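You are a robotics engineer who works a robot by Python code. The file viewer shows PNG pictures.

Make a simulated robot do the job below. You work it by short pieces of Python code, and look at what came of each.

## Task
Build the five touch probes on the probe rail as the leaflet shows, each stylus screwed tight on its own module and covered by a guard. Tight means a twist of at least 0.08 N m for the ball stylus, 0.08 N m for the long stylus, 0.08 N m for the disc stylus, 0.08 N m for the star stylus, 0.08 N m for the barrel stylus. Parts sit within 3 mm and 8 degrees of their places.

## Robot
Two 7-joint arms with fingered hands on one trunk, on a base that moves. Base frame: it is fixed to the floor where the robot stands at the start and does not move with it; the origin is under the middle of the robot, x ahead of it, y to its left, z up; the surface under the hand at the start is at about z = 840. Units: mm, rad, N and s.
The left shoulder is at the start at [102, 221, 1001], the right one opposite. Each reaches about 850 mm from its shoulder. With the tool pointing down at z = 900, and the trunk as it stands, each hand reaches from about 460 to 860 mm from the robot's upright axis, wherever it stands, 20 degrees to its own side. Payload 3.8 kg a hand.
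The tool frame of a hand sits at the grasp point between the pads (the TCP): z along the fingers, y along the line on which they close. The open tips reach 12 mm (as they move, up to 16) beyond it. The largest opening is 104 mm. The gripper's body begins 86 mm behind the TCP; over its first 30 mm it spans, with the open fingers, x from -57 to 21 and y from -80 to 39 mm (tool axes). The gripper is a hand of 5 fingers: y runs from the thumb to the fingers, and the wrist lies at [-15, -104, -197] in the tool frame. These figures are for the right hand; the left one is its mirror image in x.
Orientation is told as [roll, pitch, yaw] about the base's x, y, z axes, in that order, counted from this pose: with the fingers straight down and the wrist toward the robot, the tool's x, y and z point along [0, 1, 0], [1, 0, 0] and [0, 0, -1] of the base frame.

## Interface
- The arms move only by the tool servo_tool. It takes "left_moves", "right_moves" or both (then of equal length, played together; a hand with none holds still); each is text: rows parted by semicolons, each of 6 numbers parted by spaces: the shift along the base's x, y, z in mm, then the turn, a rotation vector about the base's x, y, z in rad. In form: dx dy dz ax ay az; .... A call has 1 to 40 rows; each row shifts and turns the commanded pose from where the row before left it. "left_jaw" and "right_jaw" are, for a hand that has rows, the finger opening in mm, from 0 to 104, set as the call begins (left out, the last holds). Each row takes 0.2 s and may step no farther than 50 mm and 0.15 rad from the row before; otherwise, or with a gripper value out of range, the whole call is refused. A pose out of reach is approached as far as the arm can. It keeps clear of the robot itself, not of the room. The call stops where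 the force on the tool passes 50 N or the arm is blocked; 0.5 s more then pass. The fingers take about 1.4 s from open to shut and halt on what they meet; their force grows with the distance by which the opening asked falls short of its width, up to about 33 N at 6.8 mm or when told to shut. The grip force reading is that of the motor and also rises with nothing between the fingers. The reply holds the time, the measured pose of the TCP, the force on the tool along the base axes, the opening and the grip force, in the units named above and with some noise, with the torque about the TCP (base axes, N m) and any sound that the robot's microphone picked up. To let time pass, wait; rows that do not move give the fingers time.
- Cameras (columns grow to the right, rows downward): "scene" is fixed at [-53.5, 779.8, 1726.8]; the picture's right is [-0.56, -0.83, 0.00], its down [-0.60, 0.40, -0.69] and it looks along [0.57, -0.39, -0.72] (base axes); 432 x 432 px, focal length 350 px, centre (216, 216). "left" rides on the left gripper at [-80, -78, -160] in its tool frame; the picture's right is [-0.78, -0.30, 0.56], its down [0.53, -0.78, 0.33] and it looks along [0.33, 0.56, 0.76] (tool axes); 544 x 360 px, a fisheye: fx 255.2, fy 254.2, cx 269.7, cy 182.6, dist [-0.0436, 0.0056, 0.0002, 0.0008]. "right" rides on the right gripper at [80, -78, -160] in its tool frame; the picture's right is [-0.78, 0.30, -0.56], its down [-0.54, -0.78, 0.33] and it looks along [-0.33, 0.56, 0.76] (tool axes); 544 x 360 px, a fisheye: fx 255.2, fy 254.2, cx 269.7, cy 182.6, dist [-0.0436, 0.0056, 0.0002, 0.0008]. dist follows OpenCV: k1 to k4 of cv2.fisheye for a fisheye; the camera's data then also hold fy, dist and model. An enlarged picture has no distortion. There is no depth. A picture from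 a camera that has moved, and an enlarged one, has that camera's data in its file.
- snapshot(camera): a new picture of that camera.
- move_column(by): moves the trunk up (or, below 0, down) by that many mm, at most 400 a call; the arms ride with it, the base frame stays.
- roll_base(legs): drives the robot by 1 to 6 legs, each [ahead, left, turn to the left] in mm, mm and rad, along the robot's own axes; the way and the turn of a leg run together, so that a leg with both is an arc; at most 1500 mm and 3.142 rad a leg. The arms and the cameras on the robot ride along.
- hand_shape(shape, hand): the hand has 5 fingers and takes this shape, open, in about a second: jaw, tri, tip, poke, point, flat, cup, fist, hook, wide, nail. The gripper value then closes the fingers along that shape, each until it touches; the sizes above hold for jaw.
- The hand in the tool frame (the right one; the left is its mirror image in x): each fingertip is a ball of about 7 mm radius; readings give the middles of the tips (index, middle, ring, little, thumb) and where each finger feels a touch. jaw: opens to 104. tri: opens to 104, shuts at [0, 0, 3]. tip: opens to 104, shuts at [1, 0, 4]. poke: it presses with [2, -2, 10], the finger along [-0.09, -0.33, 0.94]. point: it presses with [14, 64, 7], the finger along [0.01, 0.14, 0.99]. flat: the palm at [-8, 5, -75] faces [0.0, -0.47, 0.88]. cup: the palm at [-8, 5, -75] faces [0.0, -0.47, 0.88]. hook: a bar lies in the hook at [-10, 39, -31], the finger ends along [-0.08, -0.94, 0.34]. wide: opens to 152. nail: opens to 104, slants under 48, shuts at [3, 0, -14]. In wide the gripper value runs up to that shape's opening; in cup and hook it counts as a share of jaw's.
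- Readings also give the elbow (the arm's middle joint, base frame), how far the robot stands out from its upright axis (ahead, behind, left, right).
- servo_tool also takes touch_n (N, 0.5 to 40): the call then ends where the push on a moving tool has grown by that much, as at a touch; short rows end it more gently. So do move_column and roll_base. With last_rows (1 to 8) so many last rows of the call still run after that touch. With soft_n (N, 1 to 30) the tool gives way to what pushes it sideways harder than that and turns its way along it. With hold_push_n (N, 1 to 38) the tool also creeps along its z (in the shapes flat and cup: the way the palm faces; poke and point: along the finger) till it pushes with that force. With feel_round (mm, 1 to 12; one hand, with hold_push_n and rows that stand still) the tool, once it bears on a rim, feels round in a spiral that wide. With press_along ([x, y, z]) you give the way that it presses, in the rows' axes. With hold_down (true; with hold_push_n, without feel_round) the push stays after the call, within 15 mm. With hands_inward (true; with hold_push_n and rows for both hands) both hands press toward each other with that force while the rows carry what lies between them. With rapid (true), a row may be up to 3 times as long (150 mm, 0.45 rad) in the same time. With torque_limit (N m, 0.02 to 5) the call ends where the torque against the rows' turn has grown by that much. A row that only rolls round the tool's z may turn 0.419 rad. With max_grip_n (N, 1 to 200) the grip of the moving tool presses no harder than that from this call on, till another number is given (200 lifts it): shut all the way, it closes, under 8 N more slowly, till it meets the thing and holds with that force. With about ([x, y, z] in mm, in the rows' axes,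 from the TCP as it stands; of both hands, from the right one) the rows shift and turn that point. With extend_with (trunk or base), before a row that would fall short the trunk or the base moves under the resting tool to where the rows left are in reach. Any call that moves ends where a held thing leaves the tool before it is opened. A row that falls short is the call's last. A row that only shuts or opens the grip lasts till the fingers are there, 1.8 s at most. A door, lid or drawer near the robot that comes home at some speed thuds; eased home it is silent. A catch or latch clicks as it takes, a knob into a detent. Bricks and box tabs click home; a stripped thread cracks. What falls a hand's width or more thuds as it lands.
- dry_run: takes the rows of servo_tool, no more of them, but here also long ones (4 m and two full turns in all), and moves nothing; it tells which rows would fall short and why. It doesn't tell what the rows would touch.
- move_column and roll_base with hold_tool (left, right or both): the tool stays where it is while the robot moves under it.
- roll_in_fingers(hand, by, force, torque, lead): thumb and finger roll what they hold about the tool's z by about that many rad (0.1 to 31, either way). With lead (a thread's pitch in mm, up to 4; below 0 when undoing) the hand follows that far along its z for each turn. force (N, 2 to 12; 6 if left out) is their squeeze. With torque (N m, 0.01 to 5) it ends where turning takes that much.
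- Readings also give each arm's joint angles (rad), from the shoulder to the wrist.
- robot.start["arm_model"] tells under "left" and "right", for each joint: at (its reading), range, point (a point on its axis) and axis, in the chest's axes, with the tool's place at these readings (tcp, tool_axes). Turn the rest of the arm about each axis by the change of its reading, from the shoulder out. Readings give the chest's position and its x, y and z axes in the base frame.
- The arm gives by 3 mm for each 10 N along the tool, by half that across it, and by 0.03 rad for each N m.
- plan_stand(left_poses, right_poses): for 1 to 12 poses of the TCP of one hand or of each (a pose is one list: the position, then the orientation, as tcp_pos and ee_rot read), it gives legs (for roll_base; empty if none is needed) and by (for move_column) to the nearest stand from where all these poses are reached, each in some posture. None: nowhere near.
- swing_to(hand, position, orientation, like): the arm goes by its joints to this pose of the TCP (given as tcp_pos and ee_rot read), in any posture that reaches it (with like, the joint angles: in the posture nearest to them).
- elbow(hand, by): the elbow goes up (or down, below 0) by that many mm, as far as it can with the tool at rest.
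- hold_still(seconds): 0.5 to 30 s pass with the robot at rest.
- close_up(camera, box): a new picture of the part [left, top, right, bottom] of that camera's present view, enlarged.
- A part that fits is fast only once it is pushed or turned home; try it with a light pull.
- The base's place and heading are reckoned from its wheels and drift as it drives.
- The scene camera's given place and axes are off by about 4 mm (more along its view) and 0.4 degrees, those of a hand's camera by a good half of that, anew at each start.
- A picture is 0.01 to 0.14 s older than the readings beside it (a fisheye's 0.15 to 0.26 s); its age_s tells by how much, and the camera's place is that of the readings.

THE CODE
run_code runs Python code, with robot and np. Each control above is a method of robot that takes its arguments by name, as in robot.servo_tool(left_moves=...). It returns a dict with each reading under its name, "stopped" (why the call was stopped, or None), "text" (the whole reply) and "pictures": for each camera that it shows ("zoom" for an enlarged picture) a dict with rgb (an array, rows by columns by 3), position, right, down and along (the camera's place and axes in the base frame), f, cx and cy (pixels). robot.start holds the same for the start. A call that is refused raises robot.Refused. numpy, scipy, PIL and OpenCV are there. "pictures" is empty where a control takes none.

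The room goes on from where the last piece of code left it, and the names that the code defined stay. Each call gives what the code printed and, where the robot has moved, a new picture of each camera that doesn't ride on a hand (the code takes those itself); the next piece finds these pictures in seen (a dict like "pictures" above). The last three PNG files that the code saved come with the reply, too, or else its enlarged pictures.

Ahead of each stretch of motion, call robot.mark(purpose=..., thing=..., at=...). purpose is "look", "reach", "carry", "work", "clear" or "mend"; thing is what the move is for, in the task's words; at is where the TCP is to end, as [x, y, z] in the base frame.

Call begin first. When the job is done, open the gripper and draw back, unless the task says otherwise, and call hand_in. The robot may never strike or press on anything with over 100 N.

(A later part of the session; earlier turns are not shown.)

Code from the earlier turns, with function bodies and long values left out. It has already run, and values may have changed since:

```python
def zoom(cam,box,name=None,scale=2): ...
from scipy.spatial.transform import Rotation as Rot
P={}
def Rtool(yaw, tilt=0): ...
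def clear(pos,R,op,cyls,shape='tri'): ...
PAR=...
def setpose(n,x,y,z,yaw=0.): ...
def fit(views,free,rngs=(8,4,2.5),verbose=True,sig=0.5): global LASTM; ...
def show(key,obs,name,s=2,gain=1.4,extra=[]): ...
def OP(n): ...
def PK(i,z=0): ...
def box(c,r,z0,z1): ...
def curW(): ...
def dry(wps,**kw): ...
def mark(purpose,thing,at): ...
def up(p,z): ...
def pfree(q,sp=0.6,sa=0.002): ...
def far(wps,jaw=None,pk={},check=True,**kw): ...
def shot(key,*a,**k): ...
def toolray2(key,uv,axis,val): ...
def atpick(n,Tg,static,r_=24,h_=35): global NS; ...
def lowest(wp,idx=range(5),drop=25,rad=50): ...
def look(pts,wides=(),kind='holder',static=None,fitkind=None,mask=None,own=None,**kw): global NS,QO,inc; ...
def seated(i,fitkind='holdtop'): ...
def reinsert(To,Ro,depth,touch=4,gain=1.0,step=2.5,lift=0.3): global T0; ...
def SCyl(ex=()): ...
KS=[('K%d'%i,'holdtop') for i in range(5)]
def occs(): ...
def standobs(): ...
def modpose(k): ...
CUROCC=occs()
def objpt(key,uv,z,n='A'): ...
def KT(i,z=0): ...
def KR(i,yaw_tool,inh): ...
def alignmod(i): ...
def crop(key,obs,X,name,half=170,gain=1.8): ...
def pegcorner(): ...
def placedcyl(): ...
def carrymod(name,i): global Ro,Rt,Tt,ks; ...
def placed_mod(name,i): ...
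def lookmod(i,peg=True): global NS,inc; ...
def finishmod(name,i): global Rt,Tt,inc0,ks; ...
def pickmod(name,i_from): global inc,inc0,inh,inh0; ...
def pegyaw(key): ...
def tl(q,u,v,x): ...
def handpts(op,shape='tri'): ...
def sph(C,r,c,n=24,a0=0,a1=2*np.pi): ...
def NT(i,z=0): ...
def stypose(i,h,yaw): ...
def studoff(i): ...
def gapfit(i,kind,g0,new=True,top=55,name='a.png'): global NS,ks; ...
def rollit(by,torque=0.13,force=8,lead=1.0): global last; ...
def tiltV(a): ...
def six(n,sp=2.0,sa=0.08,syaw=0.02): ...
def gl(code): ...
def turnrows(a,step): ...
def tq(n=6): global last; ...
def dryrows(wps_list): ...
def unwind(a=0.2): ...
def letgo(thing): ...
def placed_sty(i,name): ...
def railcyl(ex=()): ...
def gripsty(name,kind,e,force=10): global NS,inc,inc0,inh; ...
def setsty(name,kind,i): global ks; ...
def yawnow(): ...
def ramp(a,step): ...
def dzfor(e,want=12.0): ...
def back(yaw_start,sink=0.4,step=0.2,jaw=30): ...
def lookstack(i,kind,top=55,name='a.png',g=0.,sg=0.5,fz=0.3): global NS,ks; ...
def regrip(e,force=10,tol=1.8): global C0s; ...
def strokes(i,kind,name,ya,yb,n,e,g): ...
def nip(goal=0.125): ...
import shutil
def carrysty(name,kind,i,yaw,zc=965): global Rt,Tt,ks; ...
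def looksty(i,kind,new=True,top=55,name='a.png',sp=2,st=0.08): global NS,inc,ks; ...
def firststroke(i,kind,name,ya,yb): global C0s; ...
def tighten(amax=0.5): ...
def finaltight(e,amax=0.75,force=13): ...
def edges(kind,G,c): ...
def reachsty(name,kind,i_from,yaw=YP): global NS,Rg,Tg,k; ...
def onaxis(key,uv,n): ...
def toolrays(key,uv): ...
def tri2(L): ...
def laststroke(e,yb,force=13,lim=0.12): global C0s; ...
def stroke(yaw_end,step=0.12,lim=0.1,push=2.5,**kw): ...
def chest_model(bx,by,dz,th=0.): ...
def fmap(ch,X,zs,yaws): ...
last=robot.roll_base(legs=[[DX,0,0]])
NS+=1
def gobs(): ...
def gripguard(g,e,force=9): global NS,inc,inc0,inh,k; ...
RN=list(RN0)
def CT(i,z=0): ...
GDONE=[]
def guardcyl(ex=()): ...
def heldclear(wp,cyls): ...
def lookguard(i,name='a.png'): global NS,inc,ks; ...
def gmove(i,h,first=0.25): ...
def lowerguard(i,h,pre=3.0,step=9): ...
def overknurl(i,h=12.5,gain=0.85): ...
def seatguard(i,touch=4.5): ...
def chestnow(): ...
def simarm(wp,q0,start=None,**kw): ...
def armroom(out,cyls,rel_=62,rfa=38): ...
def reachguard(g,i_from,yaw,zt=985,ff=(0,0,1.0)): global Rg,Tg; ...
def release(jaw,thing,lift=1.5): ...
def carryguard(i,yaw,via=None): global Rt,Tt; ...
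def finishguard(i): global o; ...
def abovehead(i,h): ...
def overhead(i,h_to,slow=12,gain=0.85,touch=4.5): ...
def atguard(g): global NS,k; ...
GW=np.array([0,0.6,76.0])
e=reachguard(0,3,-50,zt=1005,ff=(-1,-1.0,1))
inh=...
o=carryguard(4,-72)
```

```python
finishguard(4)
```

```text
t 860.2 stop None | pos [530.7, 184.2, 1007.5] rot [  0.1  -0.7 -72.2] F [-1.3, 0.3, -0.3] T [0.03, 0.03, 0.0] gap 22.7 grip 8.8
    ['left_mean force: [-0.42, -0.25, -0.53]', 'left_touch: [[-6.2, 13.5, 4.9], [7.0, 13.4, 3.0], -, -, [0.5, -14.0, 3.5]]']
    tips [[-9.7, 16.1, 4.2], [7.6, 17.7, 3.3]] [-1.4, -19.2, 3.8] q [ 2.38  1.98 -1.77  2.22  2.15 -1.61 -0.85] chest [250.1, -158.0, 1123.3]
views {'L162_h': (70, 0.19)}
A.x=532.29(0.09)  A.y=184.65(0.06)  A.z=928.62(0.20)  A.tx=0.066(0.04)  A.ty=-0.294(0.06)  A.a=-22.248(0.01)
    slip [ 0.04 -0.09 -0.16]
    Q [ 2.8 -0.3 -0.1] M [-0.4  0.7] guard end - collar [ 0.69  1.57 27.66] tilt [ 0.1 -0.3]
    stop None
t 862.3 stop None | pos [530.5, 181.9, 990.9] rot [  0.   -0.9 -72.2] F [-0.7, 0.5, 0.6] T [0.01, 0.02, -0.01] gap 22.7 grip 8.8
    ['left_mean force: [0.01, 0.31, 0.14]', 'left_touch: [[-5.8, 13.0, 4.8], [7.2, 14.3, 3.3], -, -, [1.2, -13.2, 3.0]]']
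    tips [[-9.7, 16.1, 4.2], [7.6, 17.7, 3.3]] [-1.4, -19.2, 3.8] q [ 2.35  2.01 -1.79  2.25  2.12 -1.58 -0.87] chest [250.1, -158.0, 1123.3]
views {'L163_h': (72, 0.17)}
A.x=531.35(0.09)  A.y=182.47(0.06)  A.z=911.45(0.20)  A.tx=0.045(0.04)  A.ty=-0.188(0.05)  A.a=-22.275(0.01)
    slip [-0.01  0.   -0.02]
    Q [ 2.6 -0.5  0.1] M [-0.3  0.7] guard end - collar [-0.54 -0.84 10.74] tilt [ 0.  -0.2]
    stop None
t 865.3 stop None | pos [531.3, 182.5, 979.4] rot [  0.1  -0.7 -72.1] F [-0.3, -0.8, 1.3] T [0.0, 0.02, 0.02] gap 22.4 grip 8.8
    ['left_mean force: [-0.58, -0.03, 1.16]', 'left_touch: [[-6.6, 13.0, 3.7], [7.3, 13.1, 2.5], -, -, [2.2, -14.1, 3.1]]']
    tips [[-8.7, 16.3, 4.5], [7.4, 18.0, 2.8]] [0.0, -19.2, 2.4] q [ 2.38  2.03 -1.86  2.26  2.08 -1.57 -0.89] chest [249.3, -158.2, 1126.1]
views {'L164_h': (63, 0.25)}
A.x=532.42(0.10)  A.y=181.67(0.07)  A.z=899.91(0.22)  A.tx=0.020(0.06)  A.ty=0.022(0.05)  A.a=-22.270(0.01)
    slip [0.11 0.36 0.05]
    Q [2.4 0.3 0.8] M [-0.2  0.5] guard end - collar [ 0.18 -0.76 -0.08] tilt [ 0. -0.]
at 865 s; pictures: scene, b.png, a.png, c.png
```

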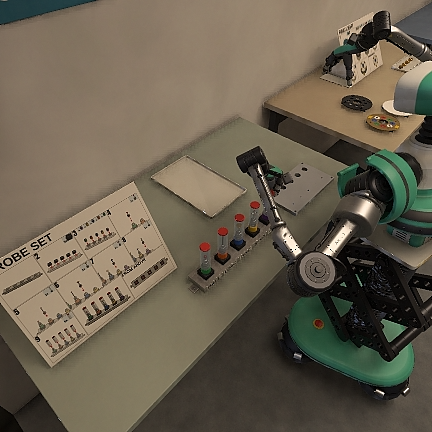

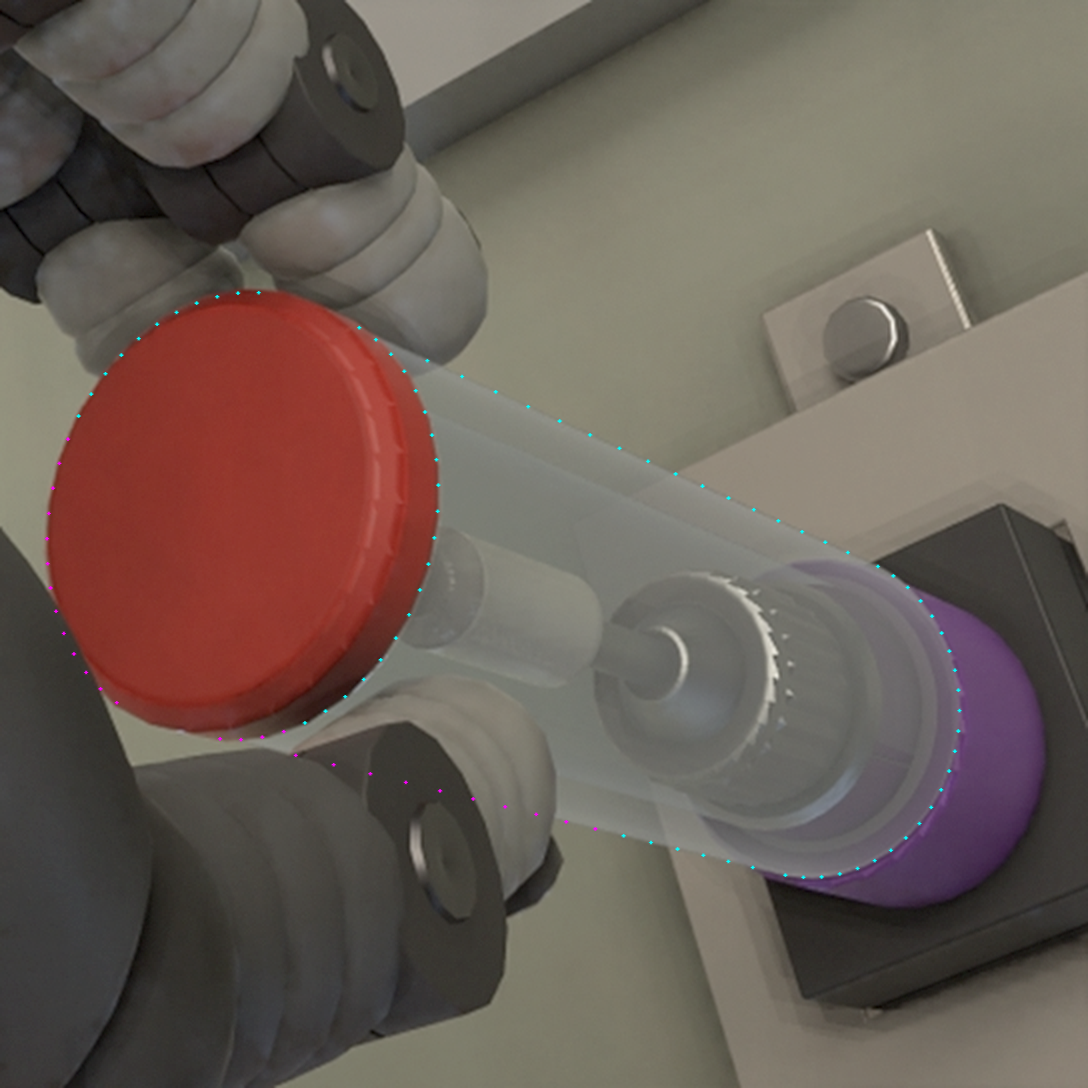

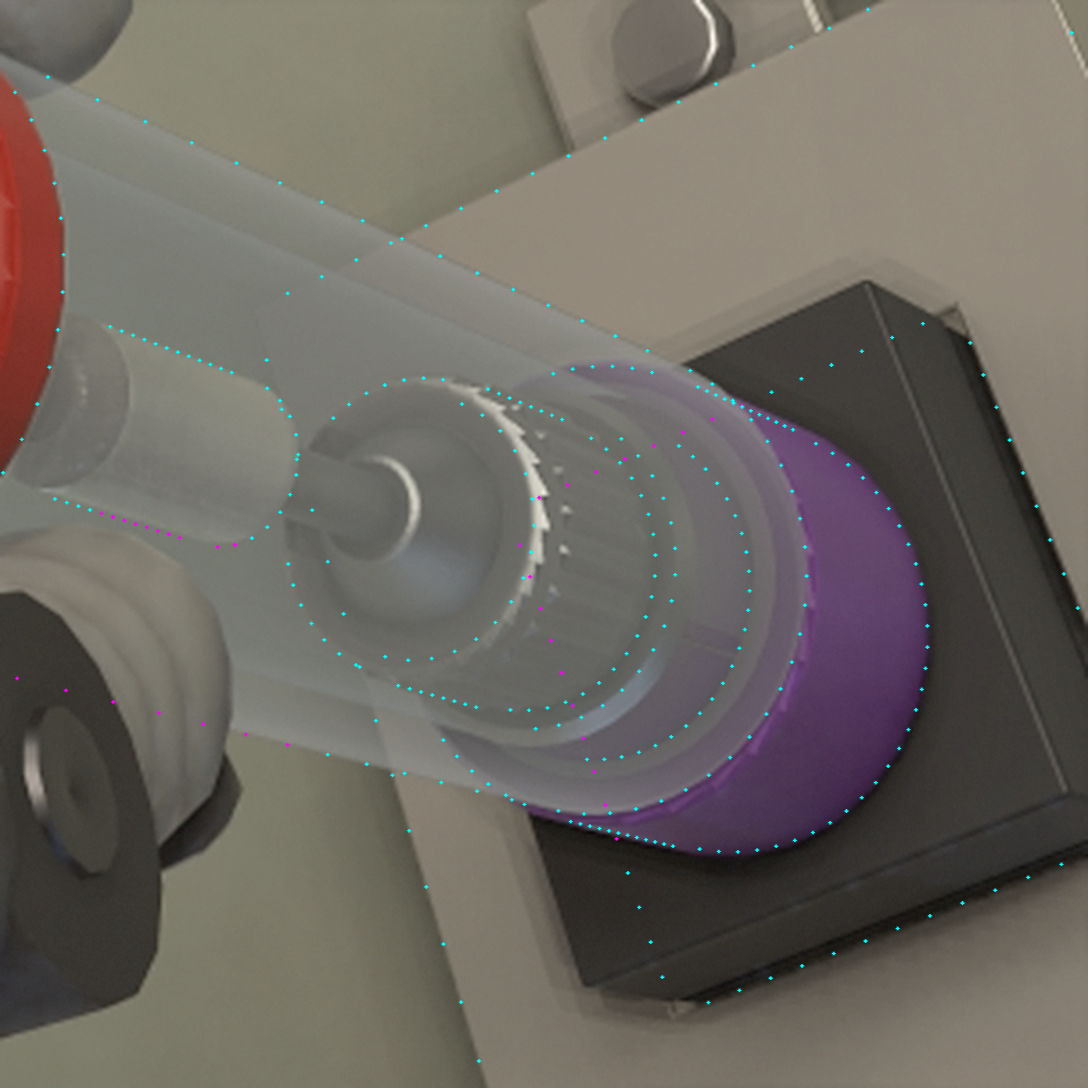

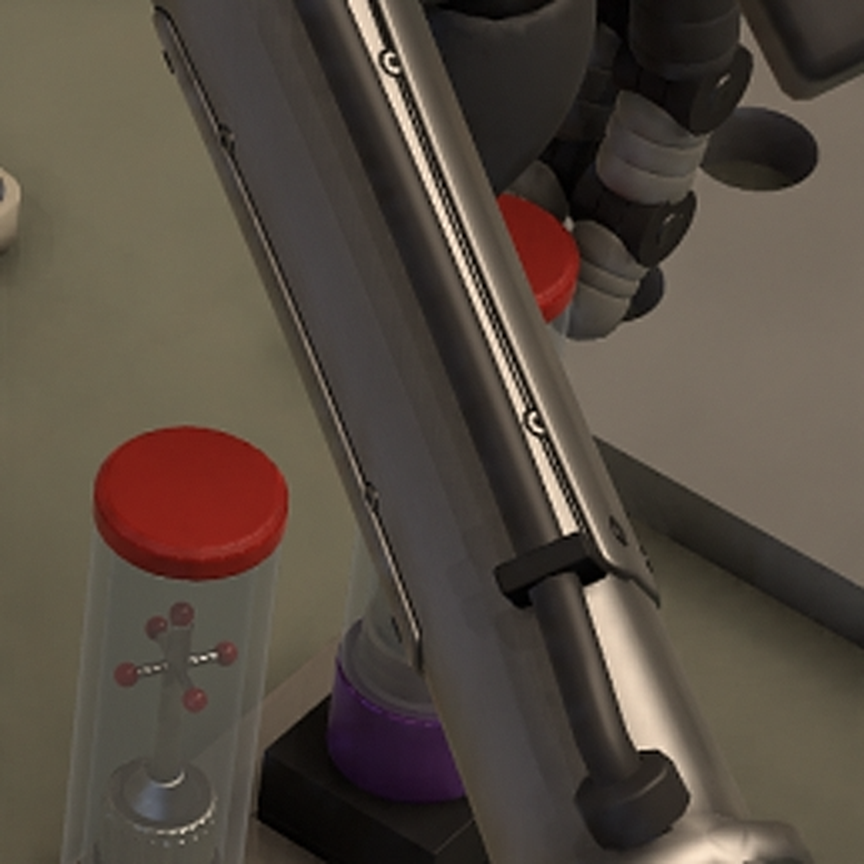

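```python
GDONE.append(4); p0,Rq=curW(); print(clear(p0,Rq,46,guardcyl([4])+railcyl([4]))[0].min())
Tf=np.array([505,375,1175.]); wp=[(up(p0,1075),Rq),(Tf,Rtool(-15))]
out=simarm(wp,last['left_joint angles']); print(armroom(out,guardcyl()).min(),max(o_[4] for o_ in out),out[-1][1].round(),out[-1][3].round(2))
assert dry(wp)
release(46,'guard',lift=0.8); mark('clear','guard',Tf); far(wp,pk=dict(v=40,blend=30))
NS+=1; kS='S%d'%NS; shot(kS,'scene',box(NT(0),30,-50,85)+box(NT(4),30,-50,85),name='a.png',pad=3)
kL='L%d_h'%NS; shot(kL,'left',box(NT(0),30,-50,85)+box(NT(4),30,-50,85),name='b.png',pad=3)
```

```text
9.167914116261848
122.97085620198195 0.03202963133110942 [ 245.  352. 1095.] [ 2.43  1.84 -1.23  1.71  1.78 -1.98 -0.26]
14 rows: every row is in reach
t 870.4 stop None | pos [505.8, 373.8, 1175.5] rot [ -0.2  -0.3 -15.5] F [-0.1, -0.1, -0.2] T [0.03, 0.01, 0.01] gap 45.9 grip 0.2
    ["left joints allow a turn about the tool's z of: [1.222, -2.793]"]
    tips [[-9.1, 30.5, 3.6], [8.1, 30.5, 3.1]] [1.2, -30.9, 3.3] q [ 2.31  1.86 -1.14  1.71  1.82 -1.95 -0.27] chest [249.6, -158.0, 1126.0]
    13 rows; err [-0.19 -0.09 -0.46] [-0.28 -0.24 -0.45]
at 871 s; pictures: scene, a.png, b.png
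```

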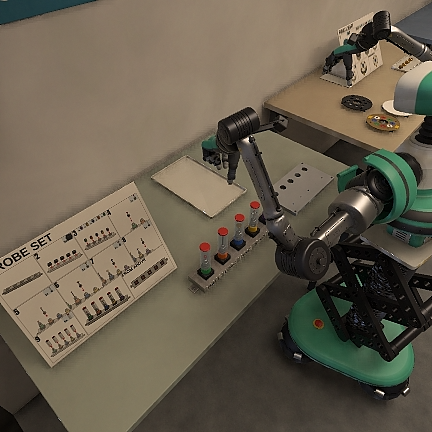

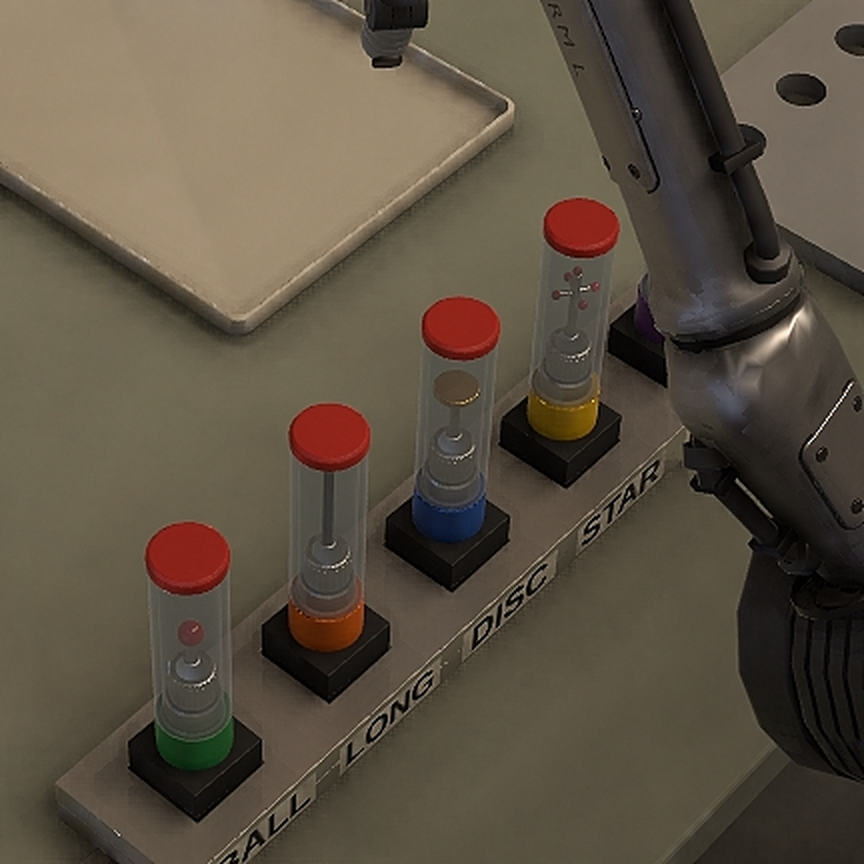

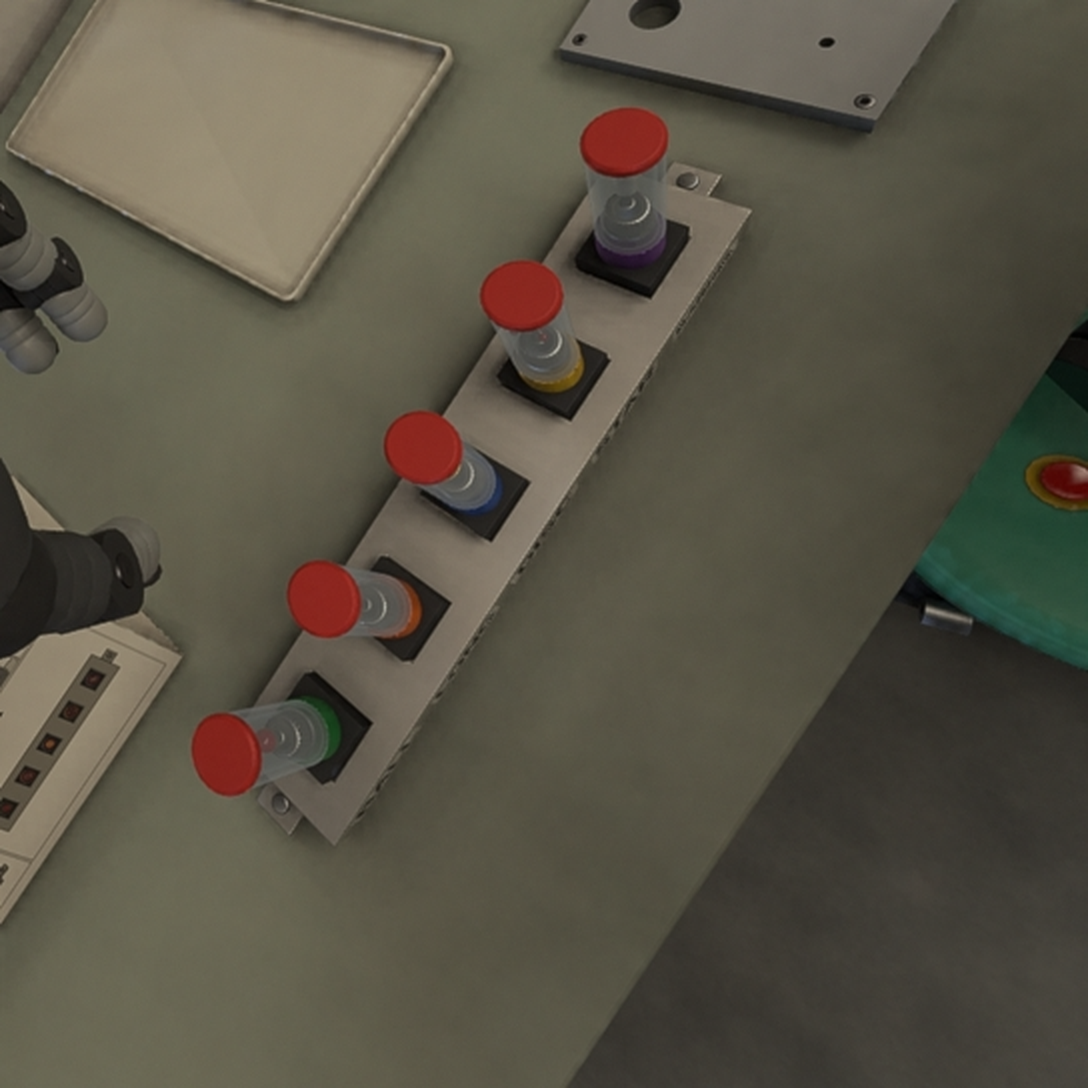

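```python
CUROCC.clear(); P[kL]['occ']=type(P[kL]['occ'])(); P[kS]['occ']=type(P[kS]['occ'])()
for j in range(5): setpose('K%d'%j,*PK(j)[:2],853.541,PAR['rail.a'])
kz=[]
for i in range(5):
    kk='L%d_z%d'%(NS,i); shot(kk,'left',box(NT(i),24,-45,82),pad=2); kz.append(kk)
fit({k_:RN+KS for k_ in [kL]+kz},pfree('QL%d'%NS,2,0.002),rngs=(14,8,4,2))
ob=[]
for i in range(5):
    n='F%d'%i; setpose(n,*CT(i),0.); v={kz[i]:[(n,'guard')]}
    if i<4: v[kS]=[(n,'guard')]
    fit(v,{n+'.x':(None,2),n+'.y':(None,2),n+'.z':(None,2),n+'.tx':(0,0.05),n+'.ty':(0,0.05)},rngs=(12,8,4,2),verbose=False); ob.append((n,'guard'))
    K='K%d'%i; fit({kz[i]:[(K,'holdtop')]},{K+'.x':(None,0.6),K+'.y':(None,0.6),K+'.a':(None,0.03)},rngs=(4,3,2),verbose=False)
    print(i,'guard off',(OP(n)-np.r_[PK(i)[:2],900.8]).round(1),'tilt',np.degrees([PAR[n+'.tx'],PAR[n+'.ty']]).round(1),'| holder',(OP(K)-PK(i))[:2].round(1),round(np.degrees(PAR[K+'.a']-PAR['rail.a']),1))
show(kL,RN+ob,'a.png'); show(kz[4],RN+ob,'b.png')
zoom('scene',[20,270,150,365],'c.png')
```

```text
views {'L165_h': (278, 0.31), 'L165_z0': (84, 0.26), 'L165_z1': (99, 0.44), 'L165_z2': (88, 0.21), 'L165_z3': (86, 0.21), 'L165_z4': (71, 0.18)}
QL165.x=1.06(0.34)  QL165.y=-0.50(0.24)  QL165.z=0.67(0.10)  QL165.a=0.176(0.01)  QL165.tx=-0.004(0.04)  QL165.ty=-0.012(0.06)
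0 guard off [-0.8  0.5  0.3] tilt [-0.1  0. ] | holder [-0.2  0.1] -1.1
1 guard off [ 0.7 -0.6  0.3] tilt [-0.1 -0. ] | holder [ 0.3 -0.2] -1.3
2 guard off [ 0.4 -0.6  0.4] tilt [-0.  0.] | holder [ 0.  -0.1] -1.2
3 guard off [0.3 0.  0.4] tilt [-0.   0.1] | holder [0. 0.] -0.9
4 guard off [-0.3 -0.1  0.6] tilt [-0.  0.] | holder [-0.1 -0. ] -0.1
at 871 s; pictures: a.png, b.png, c.png
```

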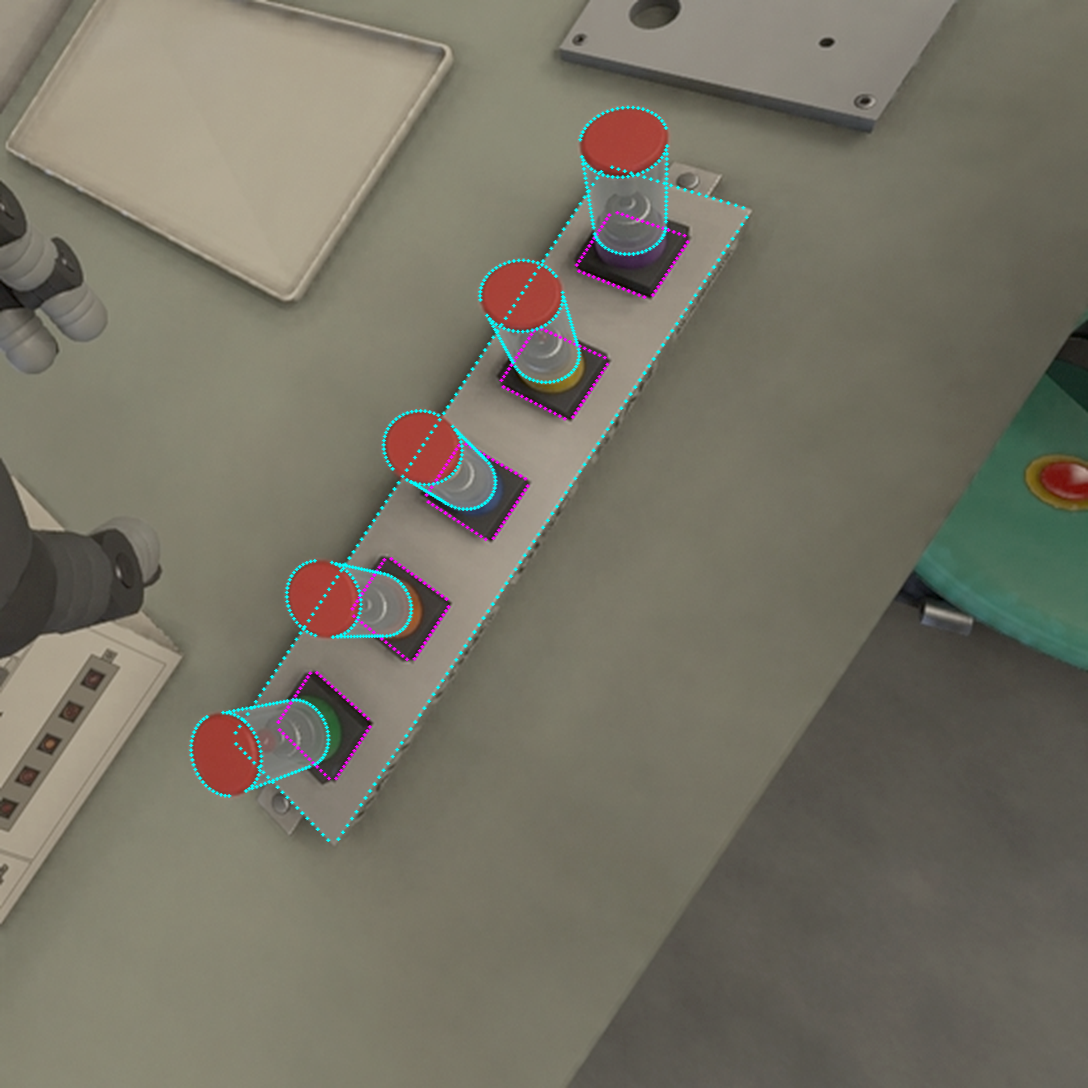

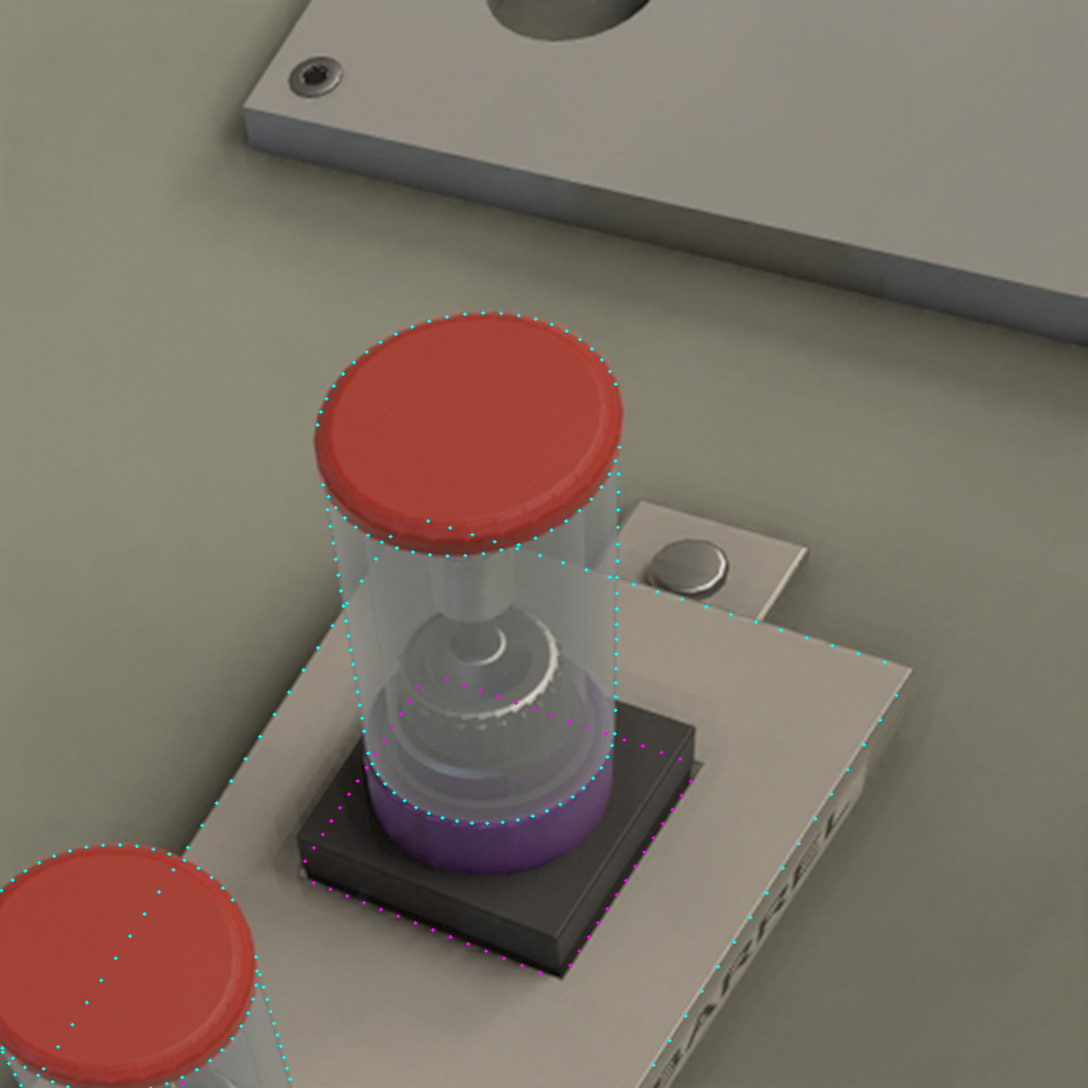

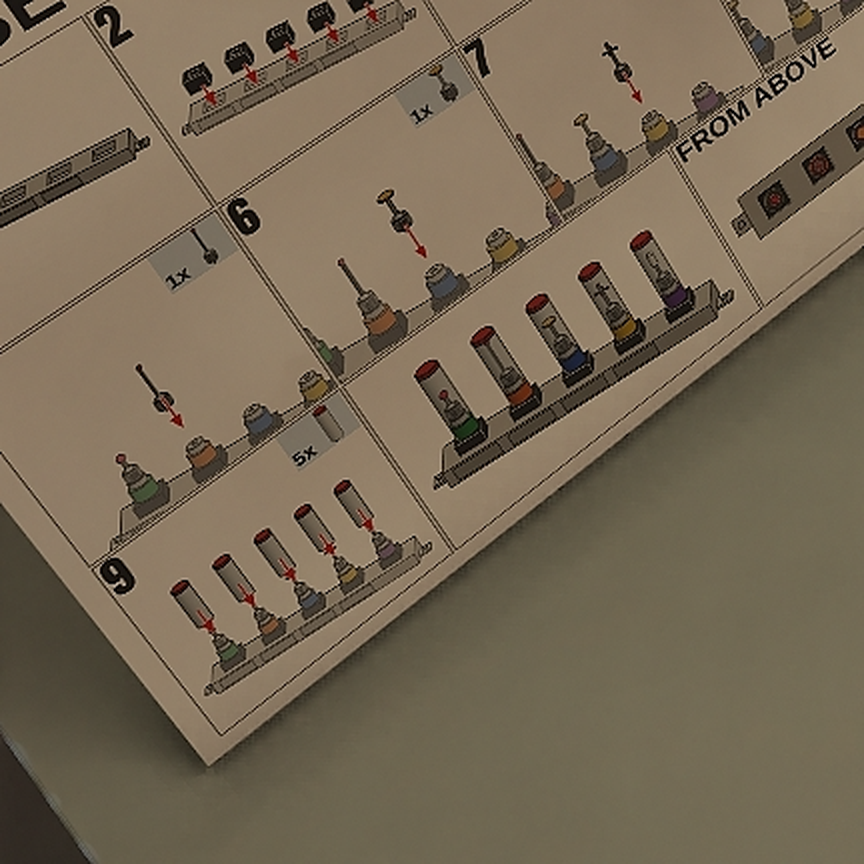

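Request:
hand_in()

```text
Handed in.
```

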